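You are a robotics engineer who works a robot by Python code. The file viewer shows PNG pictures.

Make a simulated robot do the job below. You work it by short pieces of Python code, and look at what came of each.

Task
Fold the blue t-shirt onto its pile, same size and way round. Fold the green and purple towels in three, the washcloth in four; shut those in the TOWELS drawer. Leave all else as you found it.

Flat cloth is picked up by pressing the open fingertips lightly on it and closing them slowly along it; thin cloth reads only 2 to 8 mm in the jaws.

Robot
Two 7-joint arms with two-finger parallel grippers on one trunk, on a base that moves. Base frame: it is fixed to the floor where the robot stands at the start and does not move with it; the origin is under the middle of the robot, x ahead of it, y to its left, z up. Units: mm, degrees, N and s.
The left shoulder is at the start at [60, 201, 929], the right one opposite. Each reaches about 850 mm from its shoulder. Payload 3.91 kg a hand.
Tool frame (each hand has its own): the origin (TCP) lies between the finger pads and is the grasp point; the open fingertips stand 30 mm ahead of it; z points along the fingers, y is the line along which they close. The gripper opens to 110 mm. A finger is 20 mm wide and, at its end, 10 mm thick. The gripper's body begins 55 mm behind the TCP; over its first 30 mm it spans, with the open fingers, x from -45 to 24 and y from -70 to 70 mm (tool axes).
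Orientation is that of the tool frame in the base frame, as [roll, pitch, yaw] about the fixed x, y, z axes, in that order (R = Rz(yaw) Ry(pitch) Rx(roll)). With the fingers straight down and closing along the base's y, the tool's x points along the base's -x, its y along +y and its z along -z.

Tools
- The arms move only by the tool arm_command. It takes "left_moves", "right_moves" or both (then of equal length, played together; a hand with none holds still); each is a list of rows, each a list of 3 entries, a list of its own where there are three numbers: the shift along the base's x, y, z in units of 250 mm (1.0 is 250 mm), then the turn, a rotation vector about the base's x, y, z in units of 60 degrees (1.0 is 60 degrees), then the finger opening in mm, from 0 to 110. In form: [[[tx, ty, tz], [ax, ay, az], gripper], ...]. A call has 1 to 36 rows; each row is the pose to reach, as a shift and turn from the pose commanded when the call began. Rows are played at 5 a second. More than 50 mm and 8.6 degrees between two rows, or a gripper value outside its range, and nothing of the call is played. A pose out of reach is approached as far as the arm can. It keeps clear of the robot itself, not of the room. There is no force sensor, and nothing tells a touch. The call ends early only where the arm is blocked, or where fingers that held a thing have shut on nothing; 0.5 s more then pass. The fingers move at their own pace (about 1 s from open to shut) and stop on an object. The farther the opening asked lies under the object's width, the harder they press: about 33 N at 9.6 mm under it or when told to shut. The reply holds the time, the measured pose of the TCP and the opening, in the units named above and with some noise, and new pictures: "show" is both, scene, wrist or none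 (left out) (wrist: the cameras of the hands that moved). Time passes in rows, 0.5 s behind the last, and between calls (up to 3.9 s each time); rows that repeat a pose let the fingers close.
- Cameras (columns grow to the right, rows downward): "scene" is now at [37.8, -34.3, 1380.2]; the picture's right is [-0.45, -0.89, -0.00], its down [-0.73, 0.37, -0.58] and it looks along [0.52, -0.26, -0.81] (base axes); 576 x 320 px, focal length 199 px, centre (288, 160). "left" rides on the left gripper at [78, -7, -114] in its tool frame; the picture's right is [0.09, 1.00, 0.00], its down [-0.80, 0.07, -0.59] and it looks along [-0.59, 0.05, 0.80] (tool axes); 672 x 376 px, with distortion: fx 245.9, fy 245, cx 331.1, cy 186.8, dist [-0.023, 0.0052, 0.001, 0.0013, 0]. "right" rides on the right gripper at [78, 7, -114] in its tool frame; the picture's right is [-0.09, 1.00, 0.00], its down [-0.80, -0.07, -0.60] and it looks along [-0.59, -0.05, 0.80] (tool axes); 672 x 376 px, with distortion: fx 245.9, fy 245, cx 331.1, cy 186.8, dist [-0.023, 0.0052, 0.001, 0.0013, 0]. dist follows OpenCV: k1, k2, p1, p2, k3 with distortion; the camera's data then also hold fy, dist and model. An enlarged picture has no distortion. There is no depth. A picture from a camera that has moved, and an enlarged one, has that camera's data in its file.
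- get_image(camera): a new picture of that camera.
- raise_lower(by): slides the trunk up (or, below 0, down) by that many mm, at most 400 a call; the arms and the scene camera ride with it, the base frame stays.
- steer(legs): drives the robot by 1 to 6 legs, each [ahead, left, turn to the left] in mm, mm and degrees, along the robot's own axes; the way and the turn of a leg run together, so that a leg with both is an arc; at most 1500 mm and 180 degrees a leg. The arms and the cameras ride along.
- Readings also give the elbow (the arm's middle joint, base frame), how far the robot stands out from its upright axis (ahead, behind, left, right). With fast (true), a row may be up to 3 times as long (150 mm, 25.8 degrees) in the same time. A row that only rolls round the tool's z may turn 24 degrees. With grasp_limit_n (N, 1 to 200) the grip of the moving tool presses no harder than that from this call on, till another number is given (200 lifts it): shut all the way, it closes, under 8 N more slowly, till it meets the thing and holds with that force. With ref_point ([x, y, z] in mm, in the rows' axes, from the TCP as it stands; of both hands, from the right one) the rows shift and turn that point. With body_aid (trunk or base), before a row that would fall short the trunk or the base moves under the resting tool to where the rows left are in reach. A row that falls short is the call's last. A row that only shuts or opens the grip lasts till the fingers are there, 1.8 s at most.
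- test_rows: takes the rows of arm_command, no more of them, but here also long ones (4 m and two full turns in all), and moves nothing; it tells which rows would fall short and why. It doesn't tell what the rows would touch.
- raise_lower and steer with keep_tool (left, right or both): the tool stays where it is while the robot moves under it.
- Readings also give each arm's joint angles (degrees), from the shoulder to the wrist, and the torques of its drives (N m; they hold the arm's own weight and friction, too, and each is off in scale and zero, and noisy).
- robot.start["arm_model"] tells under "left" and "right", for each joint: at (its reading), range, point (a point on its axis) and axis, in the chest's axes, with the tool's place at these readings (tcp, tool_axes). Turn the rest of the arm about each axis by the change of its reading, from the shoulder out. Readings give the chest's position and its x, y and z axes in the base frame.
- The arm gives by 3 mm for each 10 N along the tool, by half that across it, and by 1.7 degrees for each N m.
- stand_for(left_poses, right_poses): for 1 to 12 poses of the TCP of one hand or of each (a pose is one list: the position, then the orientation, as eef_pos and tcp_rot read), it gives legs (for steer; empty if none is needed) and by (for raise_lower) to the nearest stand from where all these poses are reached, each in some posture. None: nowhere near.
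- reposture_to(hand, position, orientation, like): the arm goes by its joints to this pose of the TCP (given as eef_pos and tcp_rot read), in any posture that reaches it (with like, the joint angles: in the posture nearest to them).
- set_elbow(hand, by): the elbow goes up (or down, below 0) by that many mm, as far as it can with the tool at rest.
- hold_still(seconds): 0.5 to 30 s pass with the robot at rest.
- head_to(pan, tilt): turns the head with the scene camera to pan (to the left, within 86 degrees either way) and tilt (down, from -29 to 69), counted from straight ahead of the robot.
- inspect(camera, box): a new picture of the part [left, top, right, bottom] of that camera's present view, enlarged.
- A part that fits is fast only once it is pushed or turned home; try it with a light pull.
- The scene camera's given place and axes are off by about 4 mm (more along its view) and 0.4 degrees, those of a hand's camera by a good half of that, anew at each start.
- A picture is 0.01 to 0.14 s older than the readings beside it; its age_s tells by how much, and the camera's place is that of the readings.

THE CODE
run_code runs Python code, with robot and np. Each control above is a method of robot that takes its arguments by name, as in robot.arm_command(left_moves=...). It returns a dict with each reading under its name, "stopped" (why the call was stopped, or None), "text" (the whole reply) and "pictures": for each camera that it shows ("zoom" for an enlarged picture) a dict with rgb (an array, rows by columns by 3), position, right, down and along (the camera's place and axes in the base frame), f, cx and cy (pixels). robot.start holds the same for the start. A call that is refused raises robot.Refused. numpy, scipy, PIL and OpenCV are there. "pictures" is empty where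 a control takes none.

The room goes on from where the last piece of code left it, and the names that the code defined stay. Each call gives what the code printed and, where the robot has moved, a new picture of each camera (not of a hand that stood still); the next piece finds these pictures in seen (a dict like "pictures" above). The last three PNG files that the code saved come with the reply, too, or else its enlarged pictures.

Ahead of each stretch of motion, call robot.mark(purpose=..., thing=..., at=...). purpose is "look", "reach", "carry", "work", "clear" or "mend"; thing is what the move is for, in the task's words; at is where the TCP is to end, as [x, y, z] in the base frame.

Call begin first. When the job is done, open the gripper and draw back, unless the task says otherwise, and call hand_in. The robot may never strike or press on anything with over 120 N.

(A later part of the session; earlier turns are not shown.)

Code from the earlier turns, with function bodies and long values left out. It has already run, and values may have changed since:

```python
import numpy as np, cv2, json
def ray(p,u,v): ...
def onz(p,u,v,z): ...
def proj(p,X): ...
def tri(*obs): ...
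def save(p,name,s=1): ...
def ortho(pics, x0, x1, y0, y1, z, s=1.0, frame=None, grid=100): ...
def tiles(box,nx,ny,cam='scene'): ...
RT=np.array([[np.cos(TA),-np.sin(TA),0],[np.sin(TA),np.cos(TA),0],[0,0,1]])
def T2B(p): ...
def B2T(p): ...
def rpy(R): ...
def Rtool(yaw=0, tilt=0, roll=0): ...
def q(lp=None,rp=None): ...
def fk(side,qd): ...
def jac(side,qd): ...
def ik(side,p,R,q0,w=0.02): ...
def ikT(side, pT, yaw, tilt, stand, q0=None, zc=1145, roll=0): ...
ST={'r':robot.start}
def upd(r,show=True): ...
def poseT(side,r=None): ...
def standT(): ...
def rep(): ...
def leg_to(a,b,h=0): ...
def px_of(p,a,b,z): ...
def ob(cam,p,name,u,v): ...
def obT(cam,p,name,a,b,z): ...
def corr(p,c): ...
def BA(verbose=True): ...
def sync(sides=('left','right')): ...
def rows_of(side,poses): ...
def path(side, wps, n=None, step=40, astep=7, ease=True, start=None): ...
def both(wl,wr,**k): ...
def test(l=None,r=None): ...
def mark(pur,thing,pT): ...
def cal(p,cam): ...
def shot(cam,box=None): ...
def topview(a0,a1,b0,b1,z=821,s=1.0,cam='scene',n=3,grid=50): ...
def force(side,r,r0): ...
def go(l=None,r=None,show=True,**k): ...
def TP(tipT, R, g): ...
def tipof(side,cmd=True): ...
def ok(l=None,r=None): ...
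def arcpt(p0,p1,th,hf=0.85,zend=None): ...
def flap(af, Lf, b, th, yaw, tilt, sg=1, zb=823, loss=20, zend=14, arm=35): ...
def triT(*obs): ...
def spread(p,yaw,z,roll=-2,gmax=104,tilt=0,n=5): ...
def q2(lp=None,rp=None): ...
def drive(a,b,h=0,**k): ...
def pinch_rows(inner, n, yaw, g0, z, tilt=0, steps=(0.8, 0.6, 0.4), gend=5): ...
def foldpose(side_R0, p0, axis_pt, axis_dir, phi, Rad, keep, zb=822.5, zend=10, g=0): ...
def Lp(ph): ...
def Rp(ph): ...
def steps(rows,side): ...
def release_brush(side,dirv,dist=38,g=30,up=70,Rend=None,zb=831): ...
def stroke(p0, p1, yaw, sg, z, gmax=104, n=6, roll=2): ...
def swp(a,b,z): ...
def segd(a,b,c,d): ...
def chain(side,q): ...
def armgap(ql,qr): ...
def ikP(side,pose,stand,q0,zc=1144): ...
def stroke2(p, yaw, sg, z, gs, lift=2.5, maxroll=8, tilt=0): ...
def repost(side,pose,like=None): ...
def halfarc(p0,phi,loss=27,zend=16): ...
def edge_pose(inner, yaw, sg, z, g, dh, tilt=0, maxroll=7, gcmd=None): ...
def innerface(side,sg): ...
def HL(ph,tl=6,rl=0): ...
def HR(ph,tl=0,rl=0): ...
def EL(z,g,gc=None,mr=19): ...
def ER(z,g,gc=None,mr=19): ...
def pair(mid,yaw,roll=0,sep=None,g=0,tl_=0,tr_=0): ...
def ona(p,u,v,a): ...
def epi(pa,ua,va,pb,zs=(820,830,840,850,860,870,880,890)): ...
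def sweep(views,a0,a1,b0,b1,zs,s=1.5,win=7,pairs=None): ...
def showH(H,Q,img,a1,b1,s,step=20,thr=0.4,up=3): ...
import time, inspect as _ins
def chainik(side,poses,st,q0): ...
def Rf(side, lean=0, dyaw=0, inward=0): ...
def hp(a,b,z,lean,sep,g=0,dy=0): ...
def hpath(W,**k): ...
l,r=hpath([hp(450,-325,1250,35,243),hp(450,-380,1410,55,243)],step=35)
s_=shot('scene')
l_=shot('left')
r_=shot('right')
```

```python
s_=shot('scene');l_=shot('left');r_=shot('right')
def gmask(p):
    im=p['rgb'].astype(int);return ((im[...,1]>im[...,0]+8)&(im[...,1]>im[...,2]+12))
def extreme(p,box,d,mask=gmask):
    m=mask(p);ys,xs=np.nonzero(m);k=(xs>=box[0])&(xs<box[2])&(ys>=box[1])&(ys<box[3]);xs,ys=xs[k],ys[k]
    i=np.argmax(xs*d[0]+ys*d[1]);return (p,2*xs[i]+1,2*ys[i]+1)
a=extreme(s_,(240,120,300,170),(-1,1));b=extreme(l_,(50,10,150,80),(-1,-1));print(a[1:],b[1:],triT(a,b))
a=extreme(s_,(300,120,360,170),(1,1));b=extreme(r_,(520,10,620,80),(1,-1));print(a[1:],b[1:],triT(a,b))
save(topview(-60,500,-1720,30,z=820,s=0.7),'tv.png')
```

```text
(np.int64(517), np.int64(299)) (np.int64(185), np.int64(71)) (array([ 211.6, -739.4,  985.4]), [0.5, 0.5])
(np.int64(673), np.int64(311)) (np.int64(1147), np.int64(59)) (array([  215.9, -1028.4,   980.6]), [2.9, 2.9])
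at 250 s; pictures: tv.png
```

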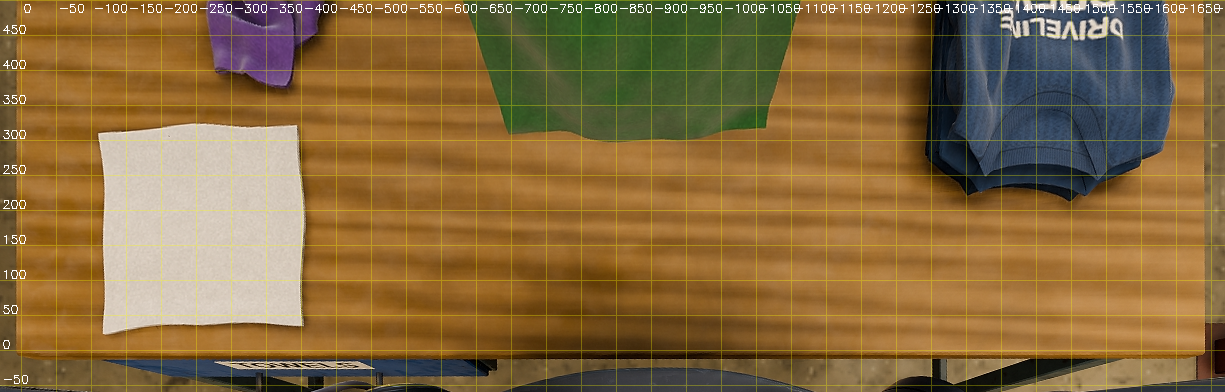

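```python
def lay_a(ae,h,Le,mu=0.35):
    l=max(Le-h,0)
    for _ in range(30):
        c=max(mu*l,1e-3);s=np.sqrt(h*h+2*h*c);l=0.5*l+0.5*max(Le-s,0)
    c=max(mu*l,1e-3);return ae+l+c*np.arcsinh(s/c)
BG=-900
W=[hp(95,-893,1340,42,250),hp(45,BG,1275,35,254),hp(85,BG,1240,35,255)]
for ae,h,ln in ((68,370,35),(74,290,35),(79,200,35),(83,130,35),(86,100,35)):
    a=lay_a(ae,h,427);print(round(a),h);W.append(hp(a,BG,820+h,ln,255))
l,r=hpath(W,step=28)
print(len(l))
if ok(l,r):
    mark('carry','green towel',[a-17,BG+127,945])
    res=go(l,r)
    save(topview(0,600,-1150,-650,z=823,s=1.6),'tv.png');save(shot('left'),'l.png',2)
```

```text
169 370
281 290
382 200
446 130
470 100
28
every row is in reach
t 255.8 stopped None stand [-236.6 -903.6    0.6] chest z 1143.8 travel [-588.0, 2.0]
  left [ 452.4 -772.4  944.1] z [ 0.58  0.   -0.82] y [0.82 0.   0.58] grip 5.3 q [-18.2, 61.7, -19.0, 75.9, -32.6, 13.5, -53.3] tq [-5.83, -18.59, 0.4, -5.17, -0.25, -0.68, -0.15]
  right [  452.2 -1027.9   944.4] z [ 0.58 -0.   -0.82] y [-0.82  0.   -0.58] grip 3.9 q [-8.3, 59.4, -3.2, 76.9, -64.8, 20.4, -30.8] tq [-5.54, -16.38, 2.46, -5.58, -0.11, -0.19, -0.06]
  err [-0.3  0.1 -0.5] [-0.5 -0.4 -0.2]
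at 256 s; pictures: scene, right, left, tv.png, l.png
```

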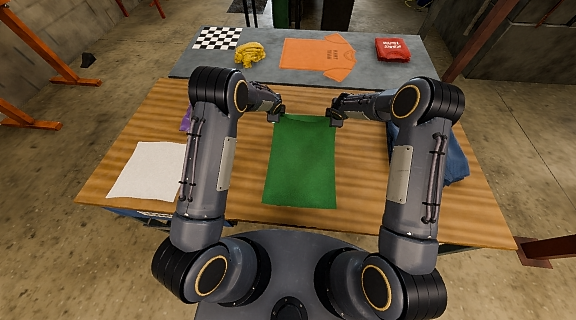

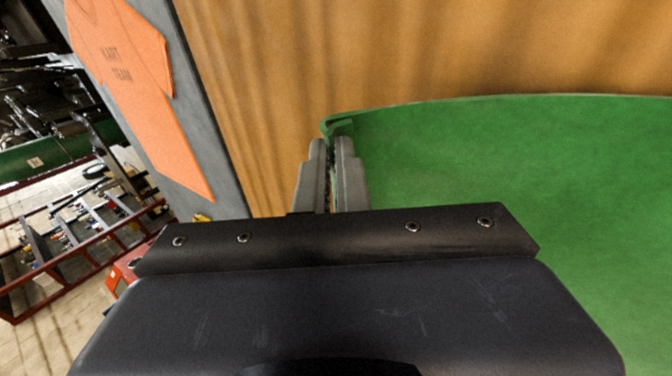

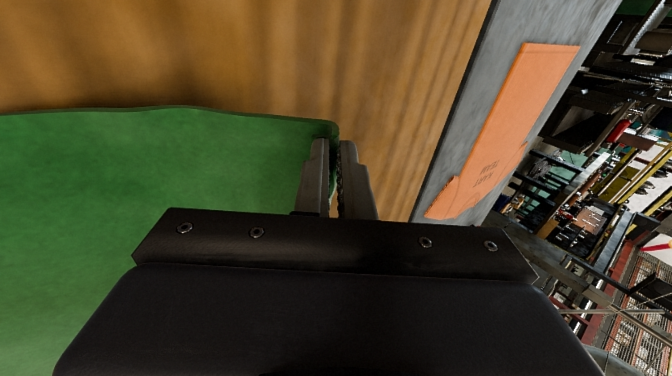

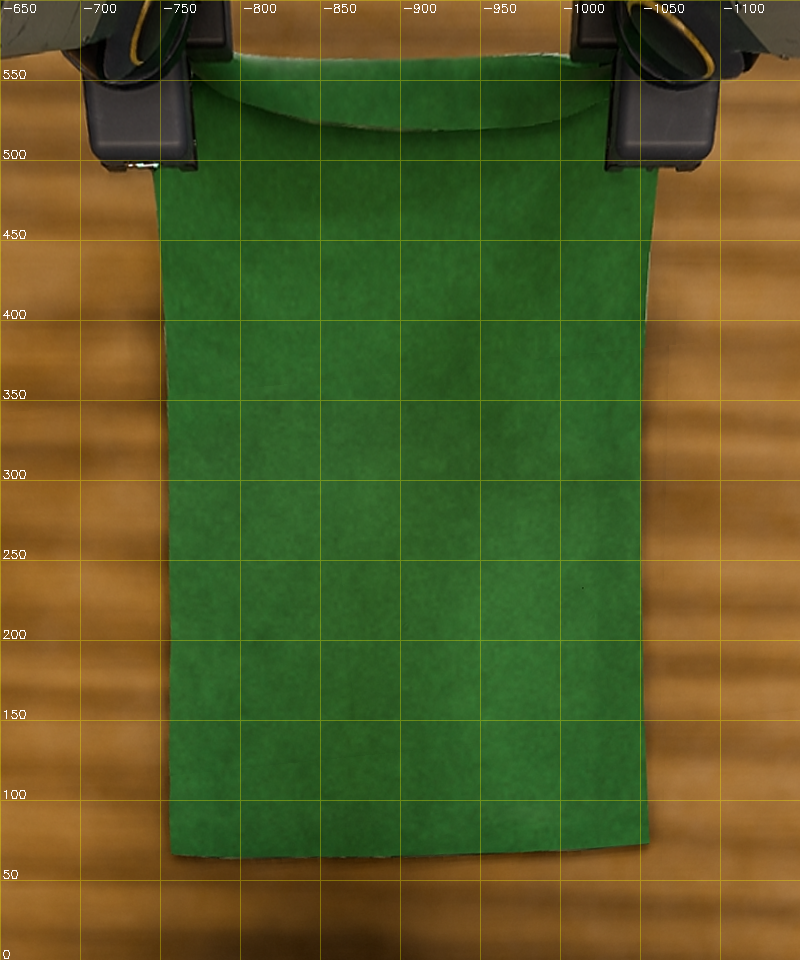

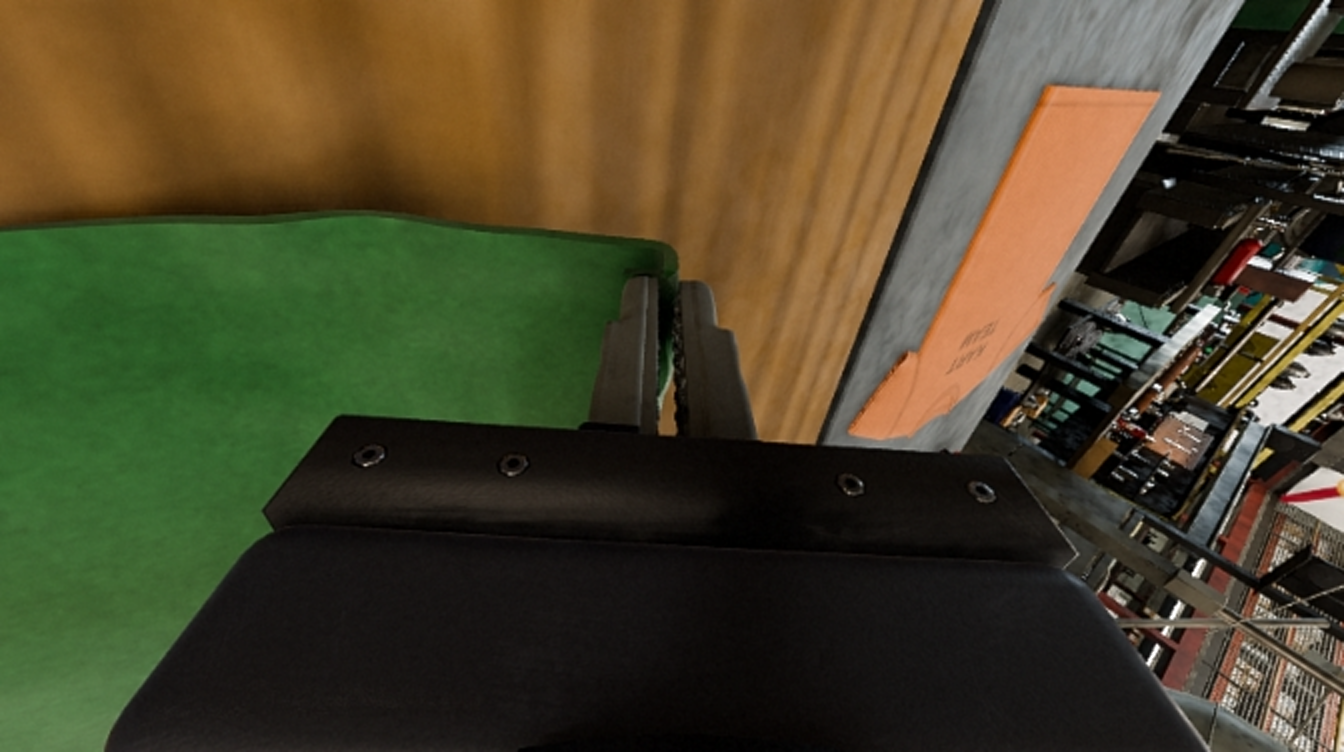

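```python
def ray(p,u,v):
    A=onz(p,u,v,0.);C=np.array(p['position'],float)
    A=np.array(A,float).ravel()
    if len(A)==2: A=np.append(A,0.)
    return B2T(C),B2T(A)-B2T(C)
def onb(p,u,v,b):
    C,d=ray(p,u,v);return C+d*(b-C[1])/d[1]
l_=shot('left');r_=shot('right')
for p,b,xs in ((l_,-757,range(4,338,22)),(r_,-1050,range(664,322,-22))):
    m=gmask(p);P=[]
    for x in xs:
        ys=np.nonzero(m[60:200,x])[0]
        if len(ys): P.append(onb(p,x,60+ys[0],b))
    P=np.array(P);print(P[:,[0,2]].round().tolist())
    print('len',np.linalg.norm(np.diff(P,axis=0),axis=1).sum()+P[0,0]-(66 if b>-900 else 73))
print(tipof('left',False),tipof('right',False))
```

```text
Traceback (most recent call last):
  File "code117", line 2, in ray
    A=onz(p,u,v,0.);C=np.array(p['position'],float)
  File "code2", line 12, in onz
    o,d=ray(p,u,v); return o+d*(z-o[2])/d[2]
        ~~~^^^^^^^
  File "code117", line 2, in ray
    A=onz(p,u,v,0.);C=np.array(p['position'],float)
  File "code2", line 12, in onz
    o,d=ray(p,u,v); return o+d*(z-o[2])/d[2]
        ~~~^^^^^^^
RecursionError: maximum recursion depth exceeded
at 256 s; pictures: none, as the robot has not moved
```

```python
def ray(p,u,v):
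    if 'dist' in p and p.get('dist') is not None:
        K=np.array([[p['f'],0,p['cx']],[0,p.get('fy',p['f']),p['cy']],[0,0,1]])
        x,y=cv2.undistortPoints(np.array([[[u,v]]],float),K,np.array(p['dist'],float))[0,0]
    else:
        x=(u-p['cx'])/p['f']; y=(v-p['cy'])/p.get('fy',p['f'])
    d=np.array(p['along'])+x*np.array(p['right'])+y*np.array(p['down'])
    return np.array(p['position'],float), d/np.linalg.norm(d)
def onplane(p,u,v,k,val):
    o,d=ray(p,u,v);C=B2T(o);d=RT.T@d;return C+d*(val-C[k])/d[k]
for p,b,xs in ((l_,-757,range(4,338,22)),(r_,-1050,range(664,322,-22))):
    m=gmask(p);P=[]
    for x in xs:
        ys=np.nonzero(m[60:200,x])[0]
        if len(ys): P.append(onplane(p,x,60+ys[0],1,b))
    P=np.array(P);print(P[:,[0,2]].round().tolist())
    print('len',np.linalg.norm(np.diff(P,axis=0),axis=1).sum()+P[0,0]-(66 if b>-900 else 73))
print(tipof('left',False),tipof('right',False))
```

```text
[[311.0, 822.0], [320.0, 824.0], [329.0, 824.0], [339.0, 826.0], [350.0, 829.0], [361.0, 834.0], [372.0, 836.0], [384.0, 839.0], [397.0, 842.0], [409.0, 851.0], [420.0, 864.0], [432.0, 873.0], [445.0, 880.0], [456.0, 891.0], [468.0, 900.0], [476.0, 914.0]]
len 441.7688567072361
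[[309.0, 812.0], [318.0, 811.0], [327.0, 812.0], [337.0, 813.0], [348.0, 816.0], [359.0, 820.0], [371.0, 827.0], [383.0, 831.0], [395.0, 837.0], [407.0, 844.0], [419.0, 855.0], [431.0, 864.0], [442.0, 874.0], [454.0, 885.0], [465.0, 895.0], [475.0, 907.0]]
len 433.94647902595796
[ 469.69714052 -772.40546361  919.58569039] [  469.45683805 -1027.99069428   919.88569039]
at 256 s; pictures: none, as the robot has not moved
```

```python
BG=-904
W=[hp(435,-901,930,28,257),hp(396,-902,932,18,259),hp(350,-903,917,5,261),hp(308,BG,880,-6,262),hp(290,BG,856,-10,262)]
l,r=hpath(W,step=22,astep=6)
if ok(l,r):
    mark('work','green towel',[295,BG+131,885])
    res=go(l,r)
    save(topview(150,500,-1100,-700,z=835,s=2.2),'tv.png');save(shot('left'),'l.png',2);save(shot('right'),'r.png',2)
```

```text
every row is in reach
t 258.7 stopped None stand [-236.6 -903.6    0.6] chest z 1143.6 travel [-588.0, 2.0]
  left [ 294.8 -773.1  885.1] z [-0.17 -0.01 -0.98] y [ 0.98 -0.   -0.17] grip 3.5 q [-7.8, 62.4, -3.0, 76.5, -19.2, 55.1, -69.8] tq [-5.13, -18.79, 1.3, -3.55, -0.41, 0.28, -0.11]
  right [  295.2 -1034.6   885.7] z [-0.17  0.   -0.99] y [-0.99  0.    0.17] grip 3.8 q [4.3, 62.3, 14.8, 77.7, -37.8, 59.6, -58.7] tq [-5.21, -16.07, 3.08, -3.72, -0.17, 0.45, 0.02]
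  err [-0.5 -0.1 -0.4] [0.  0.4 0.2]
at 259 s; pictures: scene, right, left, tv.png, l.png, r.png
```

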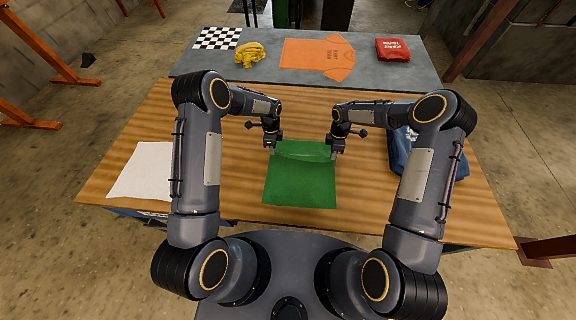

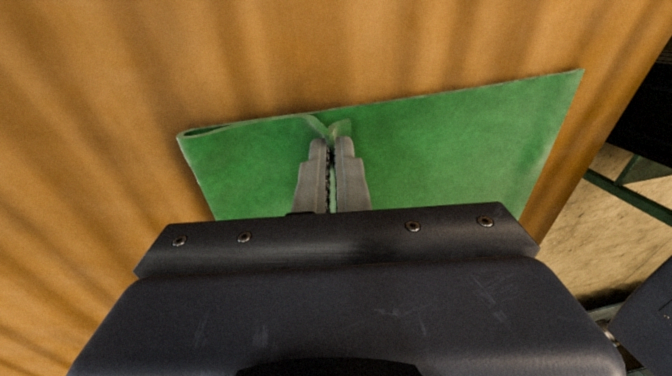

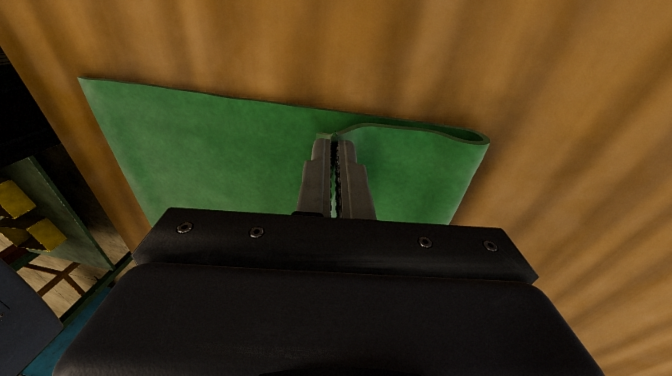

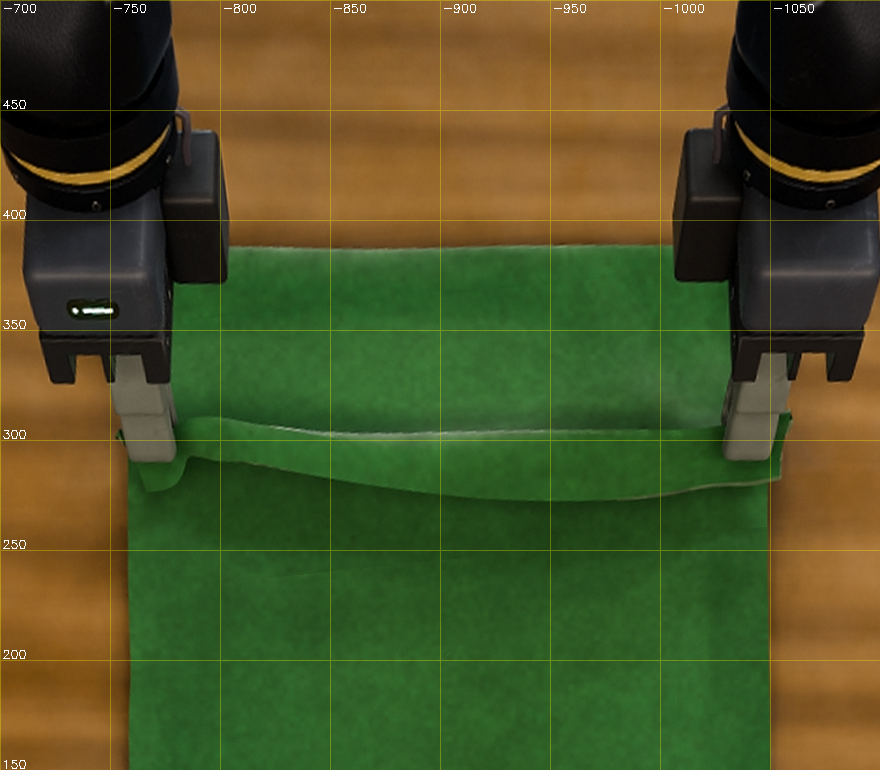

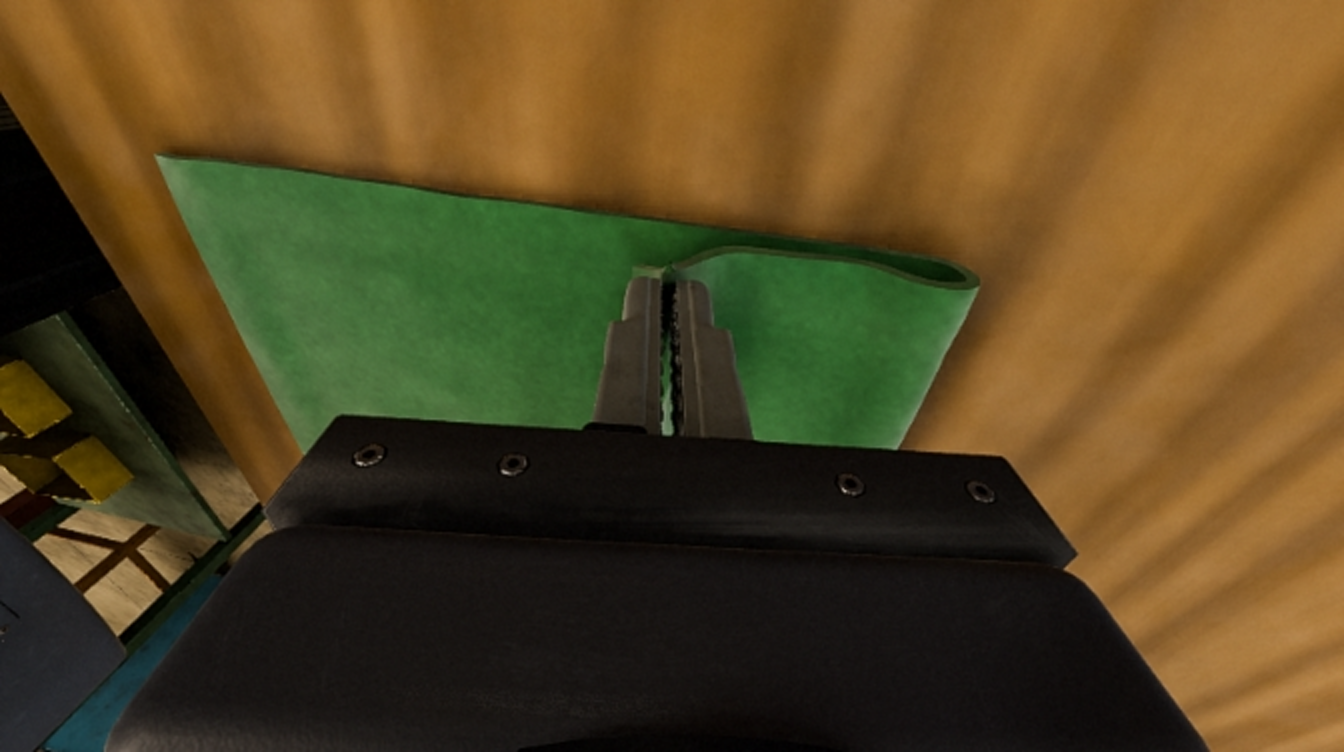

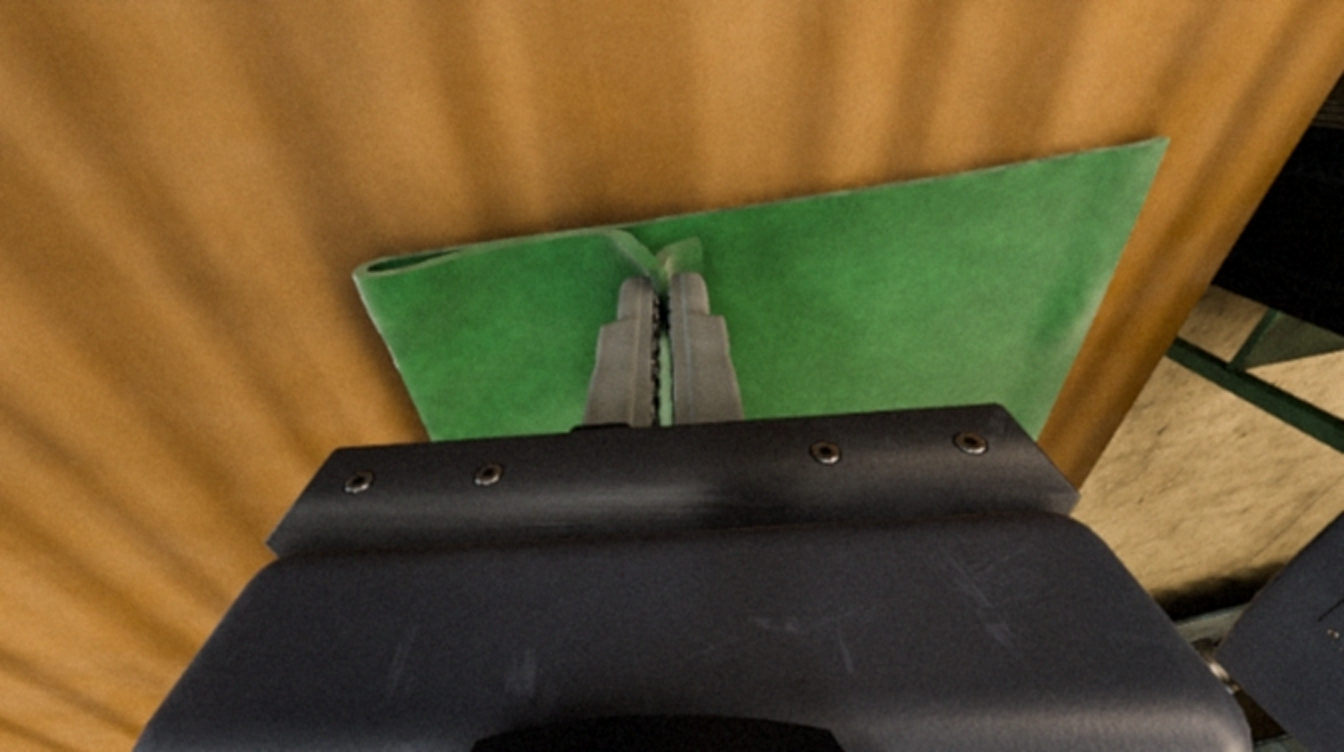

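```python
r0=ST['r']
l,r=hpath([hp(287,BG,838,-6,262),hp(286,BG,829,-3,262),hp(286,BG,826,-3,262)],step=12)
gs=(12,20,28,36,44)
l+=stroke2([288.5,BG+131],-90,1,825.6,gs,lift=1.5,maxroll=4);r+=stroke2([288.5,BG-131],90,-1,825.6,gs,lift=1.5,maxroll=4)
if ok(l,r):
    mark('work','green towel',[267,BG+131,856])
    res=go(l,r)
    print(force('left',res,r0),force('right',res,r0))
    save(topview(150,500,-1100,-700,z=828,s=2.2),'tv.png');save(shot('left',[220,70,500,220]),'l.png',1.5);save(shot('right',[160,70,440,220]),'r.png',1.5)
```

```text
every row is in reach
t 261.0 stopped None stand [-236.5 -903.6    0.6] chest z 1143.7 travel [-588.0, 2.0]
  left [ 268.8 -772.8  857.3] z [-0.03 -0.   -1.  ] y [ 1.   -0.   -0.03] grip 43.7 q [-10.6, 60.3, -7.0, 90.1, -23.6, 36.0, -63.6] tq [-4.4, -15.2, 1.37, -1.62, -0.12, 0.31, -0.04]
  right [  267.6 -1035.3   857.4] z [-0.03  0.   -1.  ] y [-1.    0.    0.03] grip 41.9 q [2.8, 59.5, 9.7, 91.3, -45.0, 41.7, -49.4] tq [-4.46, -13.15, 2.52, -2.02, 0.09, 0.44, 0.02]
  err [1.2 0.2 1. ] [ 0.1 -0.3  1.1]
[-1.6 -1.1 -7.3] [-1.8  0.7 -5.7]
at 261 s; pictures: scene, right, left, tv.png, l.png, r.png
```

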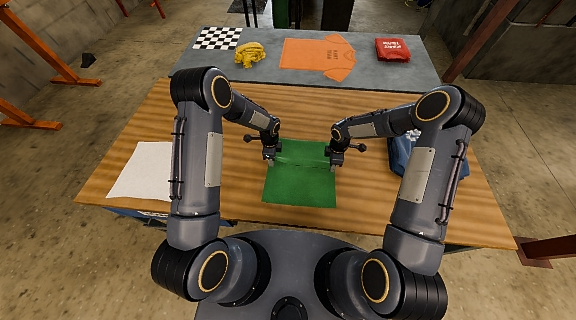

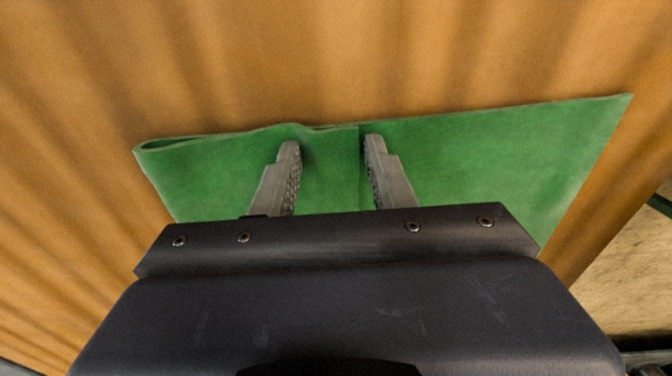

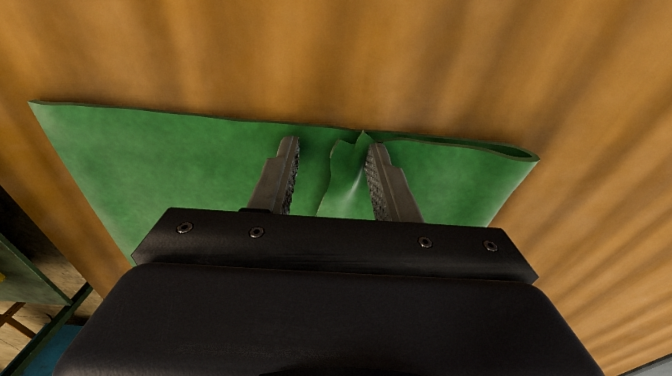

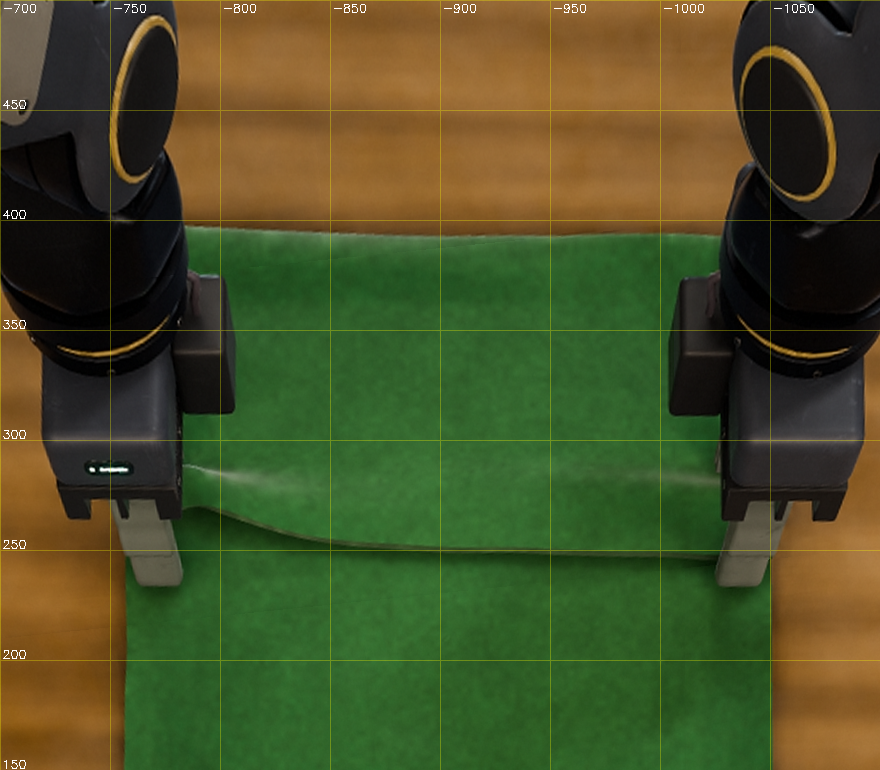

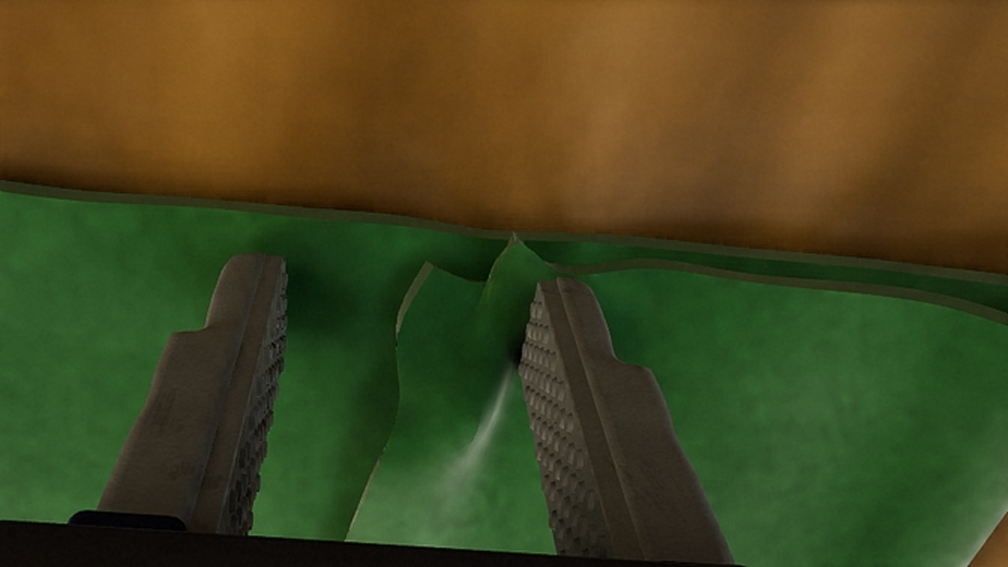

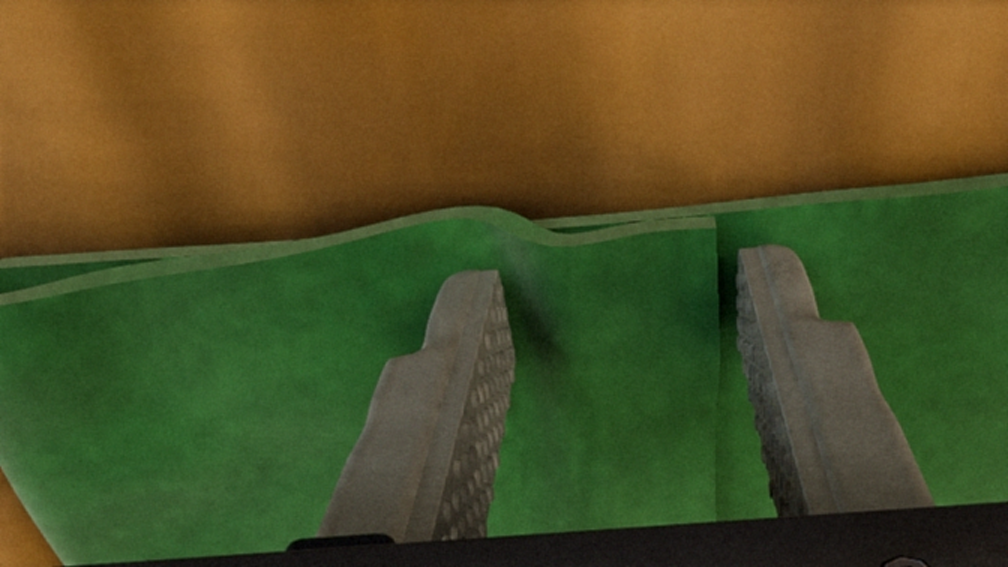

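```python
l,r=hpath([hp(266.5,BG,845,-1,262,44),hp(258,BG,868,0,262,40)],step=20)
mark('clear','green towel',[258,BG+131,898])
res=go(l,r)
save(topview(30,430,-1100,-700,z=826,s=2.2),'tv.png');save(shot('left',[220,50,500,200]),'l.png',1.5)
```

```text
t 262.4 stopped None stand [-236.6 -903.6    0.6] chest z 1143.7 travel [-588.0, 2.0]
  left [ 257.7 -773.   898.2] z [-0.  0. -1.] y [ 1. -0. -0.] grip 40.5 q [-13.0, 53.5, -7.2, 95.2, -23.9, 37.0, -62.2] tq [-5.19, -15.96, 2.02, -2.77, -0.14, -0.03, -0.07]
  right [  258.1 -1034.8   897.8] z [-0. -0. -1.] y [-1.  0.  0.] grip 41.6 q [1.2, 52.8, 10.4, 96.1, -44.4, 42.7, -48.0] tq [-5.09, -13.67, 3.52, -3.26, 0.01, 0.0, -0.01]
  err [-0.3 -0.   0.2] [ 0.1  0.2 -0.2]
at 262 s; pictures: scene, right, left, tv.png, l.png
```

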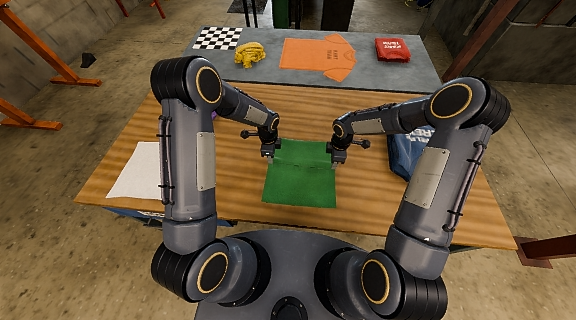

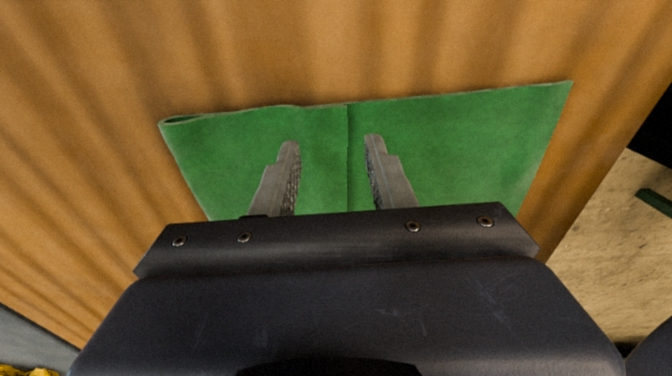

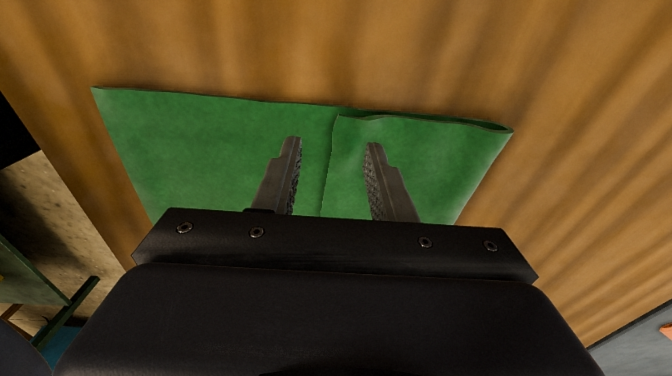

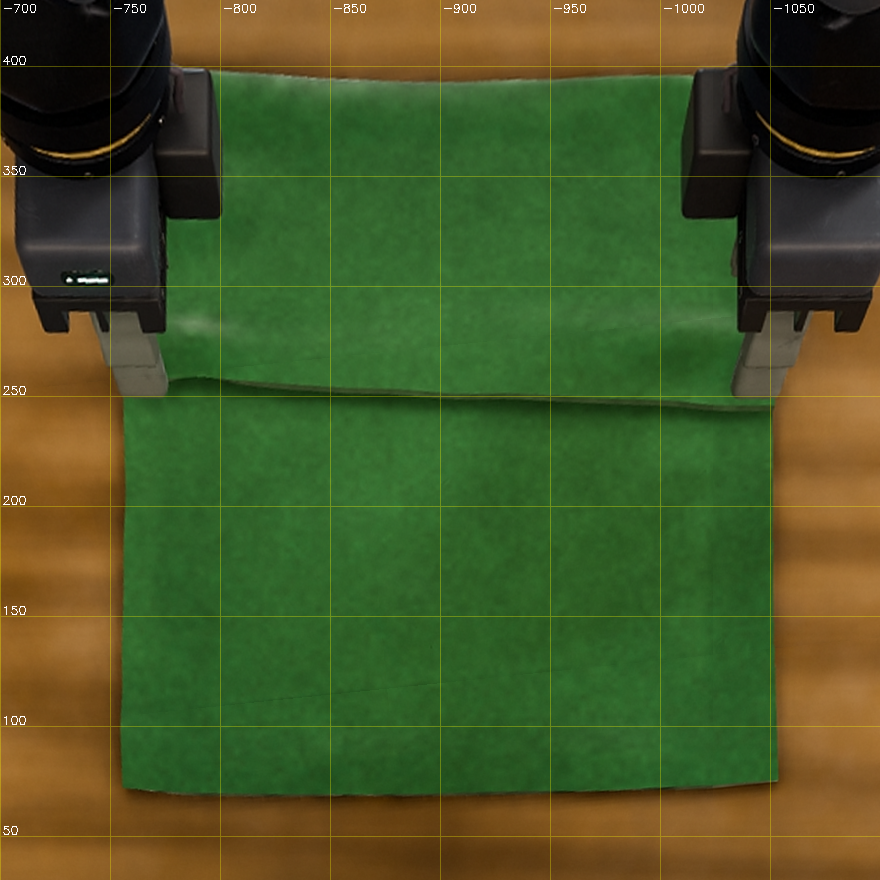

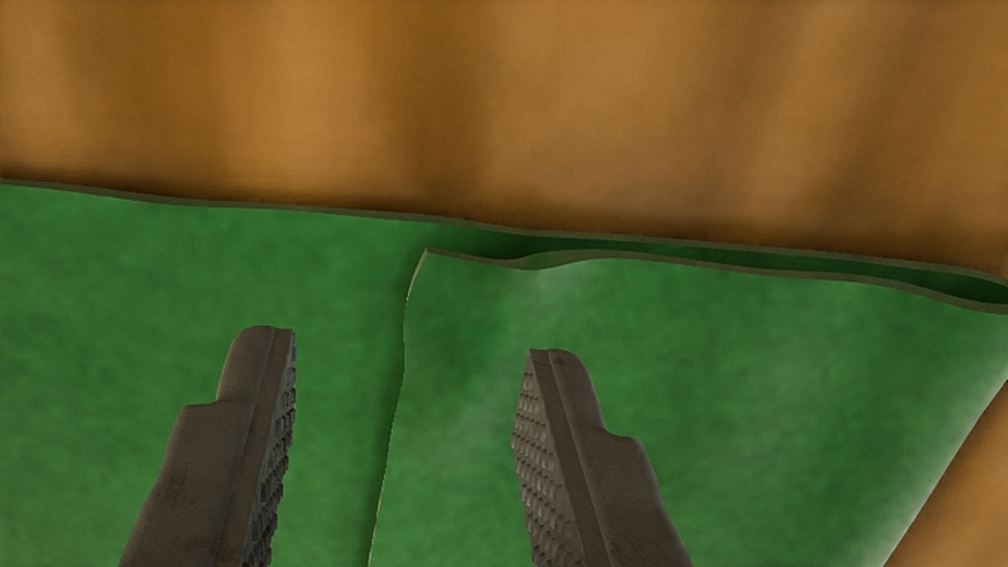

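```python
def fold2(inL,inR,x2,aend,zend,lean,sepd=3):
    bm=(inL[1]+inR[1])/2;sep=inL[1]-inR[1]-sepd;a0=(inL[0]+inR[0])/2;d=x2-a0
    W=[hp(a0+2,bm,842,0,sep+sepd),hp(x2-0.63*d,bm,823+0.63*d,lean*0.25,sep),hp(x2-8,bm,823+0.95*d,lean*0.55,sep),hp(x2+0.60*(aend-x2+15),bm,827+0.63*(aend-x2+15),lean*0.9,sep),hp(aend-6,bm,zend+22,lean,sep),hp(aend,bm,zend,lean,sep)]
    return W
inL=[105,-772];inR=[108,-1037]
dl,cl=pinch_rows(inL,[-1,0],-90,28,821.3);dr,cr=pinch_rows(inR,[-1,0],90,28,821.3)
l,r=both([TP([120,-772,862],Rf('left'),30),dl[0]],[TP([123,-1037,862],Rf('right'),30),dr[0]],step=35)
l+=dl[1:3];r+=dr[1:3]
ok(l,r)
for ln in (-30,-40):
    W=fold2(inL,inR,237,352,836,ln)
    ok(l+[w[0] for w in W],r+[w[1] for w in W])
```

```text
every row is in reach
left hand would fall short: row 14 (row 14: joint 4 at its end (1 is at the shoulder); short by 13.0 mm and 0.0 degrees; the last pose is in reach with the trunk moved by -50.0 mm; with body_aid the robot looks for a place from which the rows are in reach)
left hand would fall short: row 13, 14 (row 13: joint 6 at its end (1 is at the shoulder); short by 42.0 mm and 3.0 degrees; no clear posture reaches the last pose from here; it does with the base 100.0 mm ahead and 0.0 to the left; it does with the tool turned by [-7.0, -29.0, 0.0] degrees about the base axes; with body_aid the robot looks for a place from which the rows are in reach)
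right hand would fall short: row 13, 14 (row 13: joint 6 at its end (1 is at the shoulder); short by 40.0 mm and 3.0 degrees; no clear posture reaches the last pose from here; it does with the base 100.0 mm ahead and 0.0 to the left; it does with the tool turned by [-7.0, -29.0, 0.0] degrees about the base axes; with body_aid the robot looks for a place from which the rows are in reach)
at 262 s; pictures: scene
```

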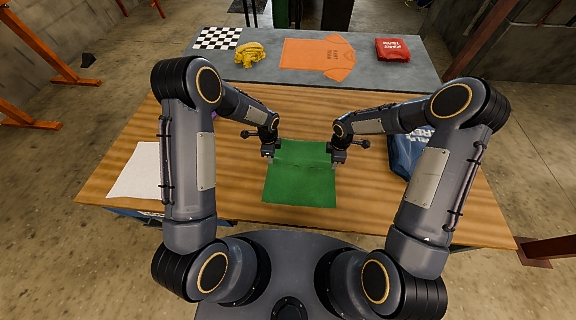

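```python
mark('reach','green towel',[91,-772,865])
drive(-182,-904,0)
l,r=both([TP([130,-772,866],Rf('left'),30),TP([91,-772,848],Rf('left'),28)],[TP([133,-1037,866],Rf('right'),30),TP([94,-1037,848],Rf('right'),28)],step=40)
W=fold2(inL,inR,237,352,836,-35)
if ok(l+dl+[w[0] for w in W],r+dr+[w[1] for w in W]):
    res=go(l,r)
    l_=shot('left');r_=shot('right');save(l_,'l.png',2);save(r_,'r.png',2)
    save(topview(30,430,-1100,-700,z=824,s=2.2),'tv.png')
```

```text
t 263.7 stopped None stand [-178.5 -899.9   -0.1] chest z 1143.6 travel [-588.0, 2.0]
  left [ 313.6 -778.4  897.5] z [-0.  0. -1.] y [ 1.   -0.01 -0.  ] grip 40.5 q [-12.9, 53.6, -7.2, 95.1, -23.9, 37.0, -62.3] tq [-5.47, -15.93, 2.32, -2.57, -0.06, -0.07, -0.07]
  right [  311.4 -1040.4   897.3] z [-0. -0. -1.] y [-1.    0.01  0.  ] grip 41.6 q [1.2, 52.9, 10.4, 96.0, -44.3, 42.8, -48.0] tq [-5.08, -14.43, 3.68, -2.86, 0.05, -0.01, 0.03]
every row is in reach
t 265.7 stopped None stand [-178.4 -900.    -0.1] chest z 1143.7 travel [-588.0, 2.0]
  left [  90.3 -771.9  878.3] z [ 0.01  0.   -1.  ] y [1.   0.01 0.01] grip 27.4 q [-37.1, 51.6, -25.7, 139.4, -29.5, -1.8, -40.9] tq [-3.27, -11.03, 0.56, 0.32, -0.13, 0.02, -0.1]
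  right [   93.8 -1037.2   878.6] z [ 0. -0. -1.] y [-1.    0.01 -0.  ] grip 28.6 q [-37.8, 51.8, -27.9, 138.9, -72.6, -2.6, 1.0] tq [-2.8, -9.14, 0.43, -0.32, 0.08, 0.07, -0.06]
  err [-0.7  0.1  0.3] [-0.2 -0.2  0.6]
at 266 s; pictures: scene, right, left, l.png, r.png, tv.png
```

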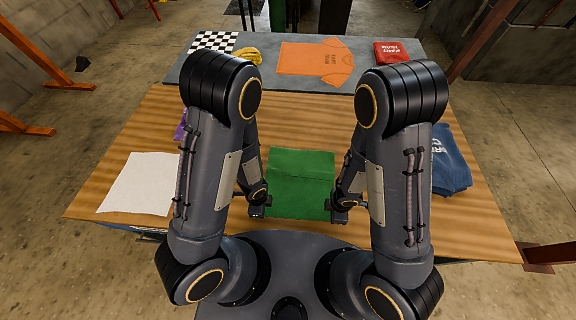

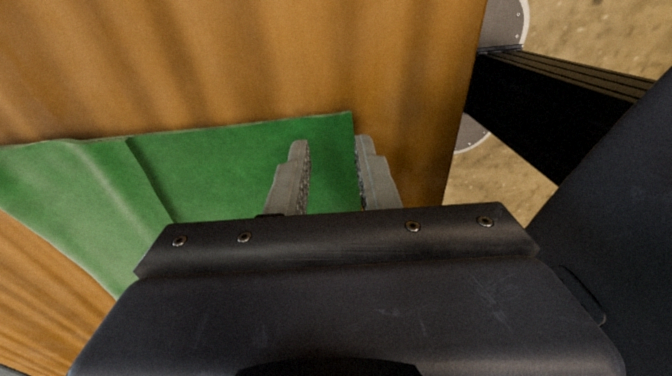

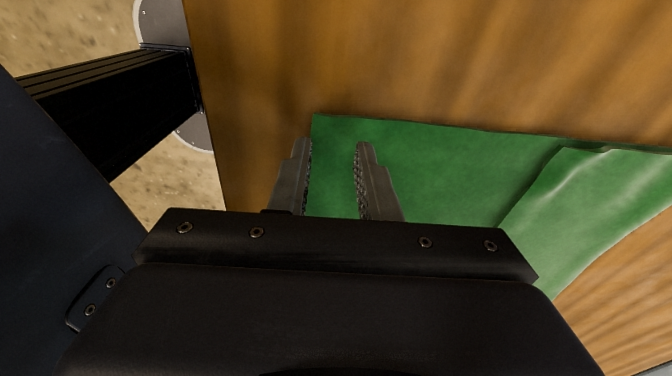

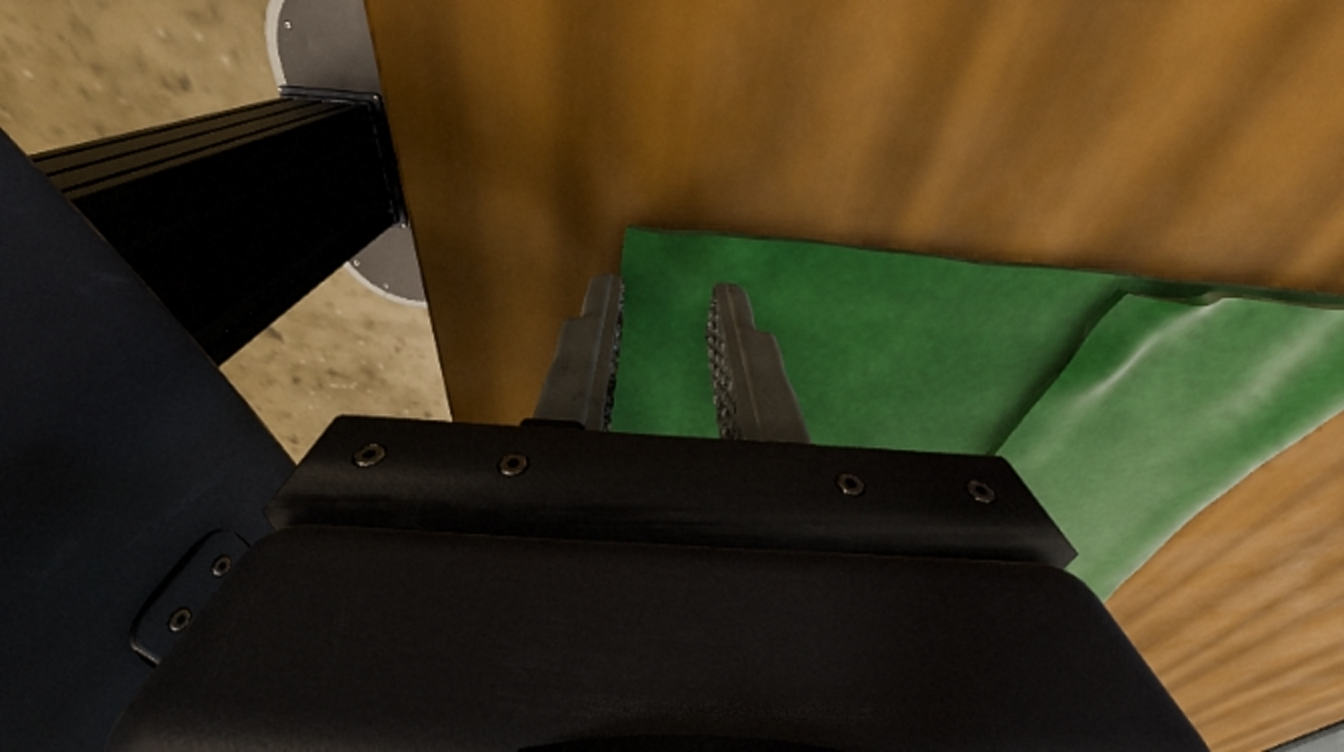

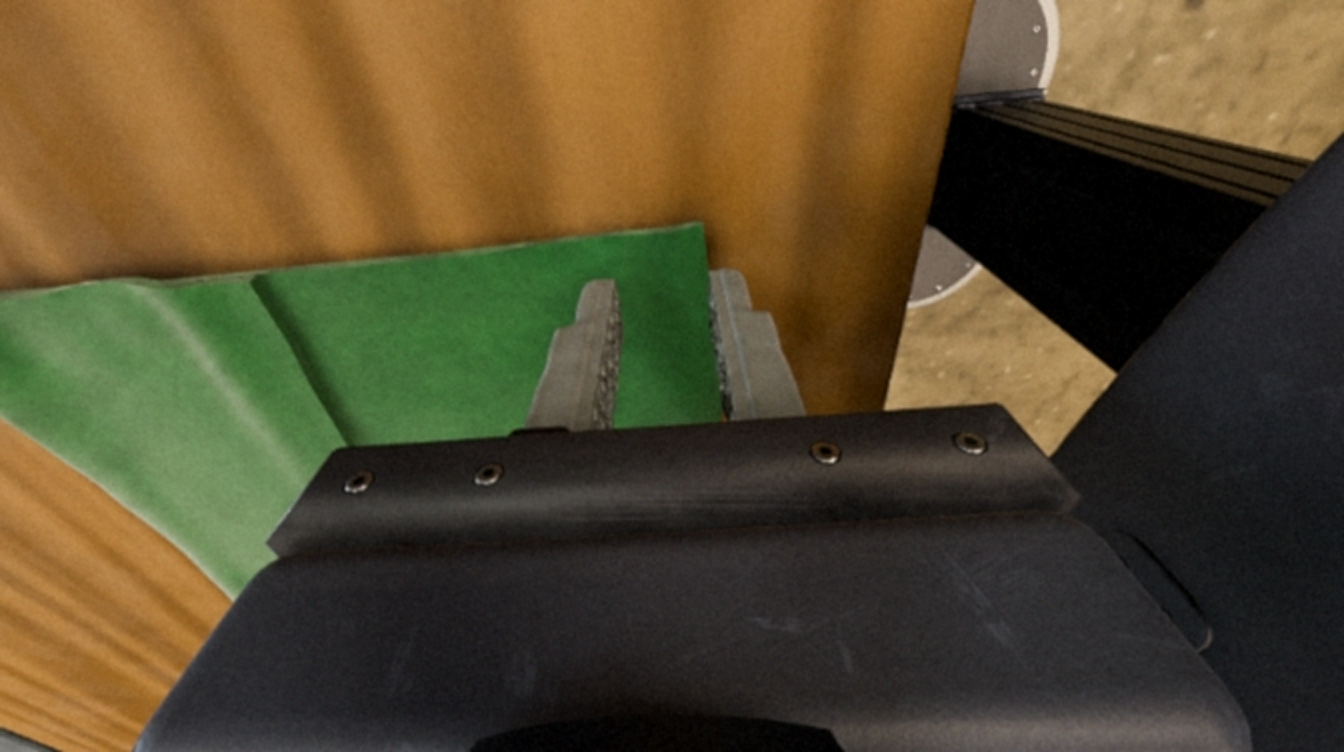

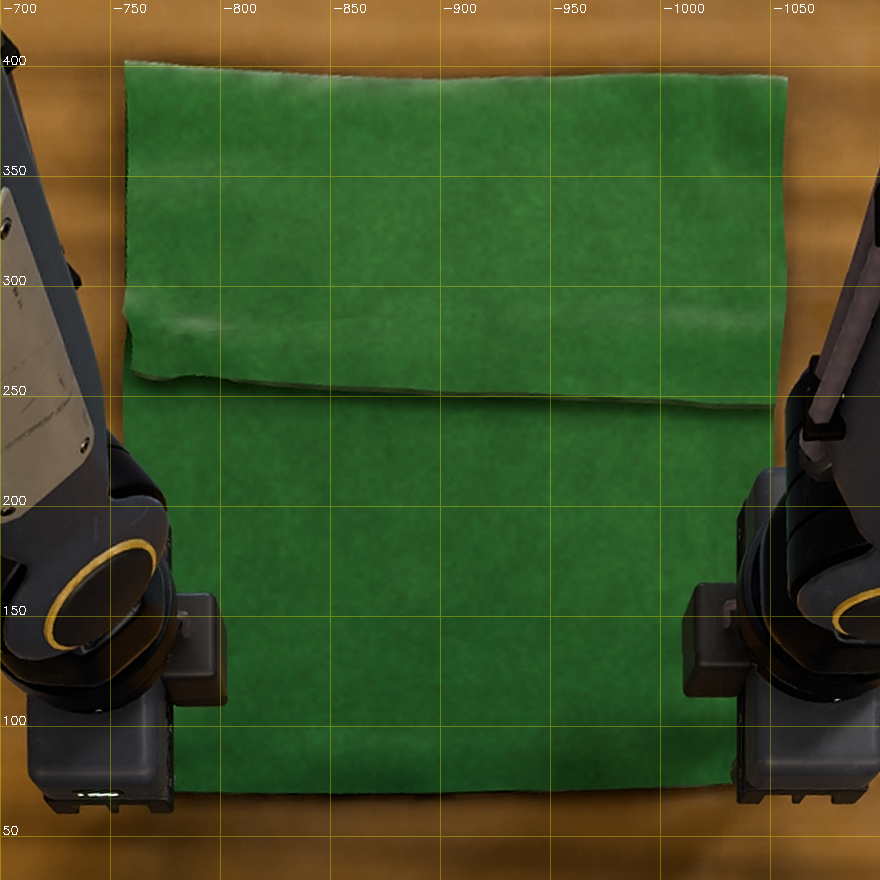

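```python
cL=onplane(l_,627/2,229/2,2,823.3);cR=onplane(r_,702/2,224/2,2,823.3);print(cL,cR)
inL=[cL[0]+34,cL[1]-15];inR=[cR[0]+34,cR[1]+15]
dl,cl=pinch_rows(inL,[-1,0],-90,28,821.3,steps=(0.75,0.5));dr,cr=pinch_rows(inR,[-1,0],90,28,821.3,steps=(0.75,0.5))
r0=ST['r']
if ok(dl+cl,dr+cr):
    mark('reach','green towel',[inL[0]-3,inL[1],851])
    res=go(dl[:3]+[dl[3]]+cl,dr[:3]+[dr[3]]+cr)
    save(shot('left',[240,70,420,200]),'l.png');save(shot('right',[240,70,420,200]),'r.png')
```

```text
[  77.011321   -756.41327123  823.3       ] [   78.4208549 -1055.6911517   823.3      ]
every row is in reach
t 267.5 stopped None stand [-178.4 -900.    -0.1] chest z 1143.7 travel [-588.0, 2.0]
  left [ 107.  -770.9  853.7] z [ 0. -0. -1.] y [ 1. -0.  0.] grip 0.0 q [-33.3, 56.9, -24.9, 134.9, -30.6, -3.2, -41.7] tq [-2.51, -11.54, -0.2, -0.29, -0.17, -0.19, -0.11]
  right [  108.1 -1040.7   853.7] z [-0.    0.01 -1.  ] y [-1.  0.  0.] grip 6.4 q [-38.4, 59.4, -32.4, 135.0, -70.8, -9.4, -1.0] tq [-2.55, -8.79, -0.23, -1.63, 0.08, -0.05, 0.05]
  err [-1.5  0.5  2.4] [-1.8  0.   2.4]
at 268 s; pictures: scene, right, left, l.png, r.png
```

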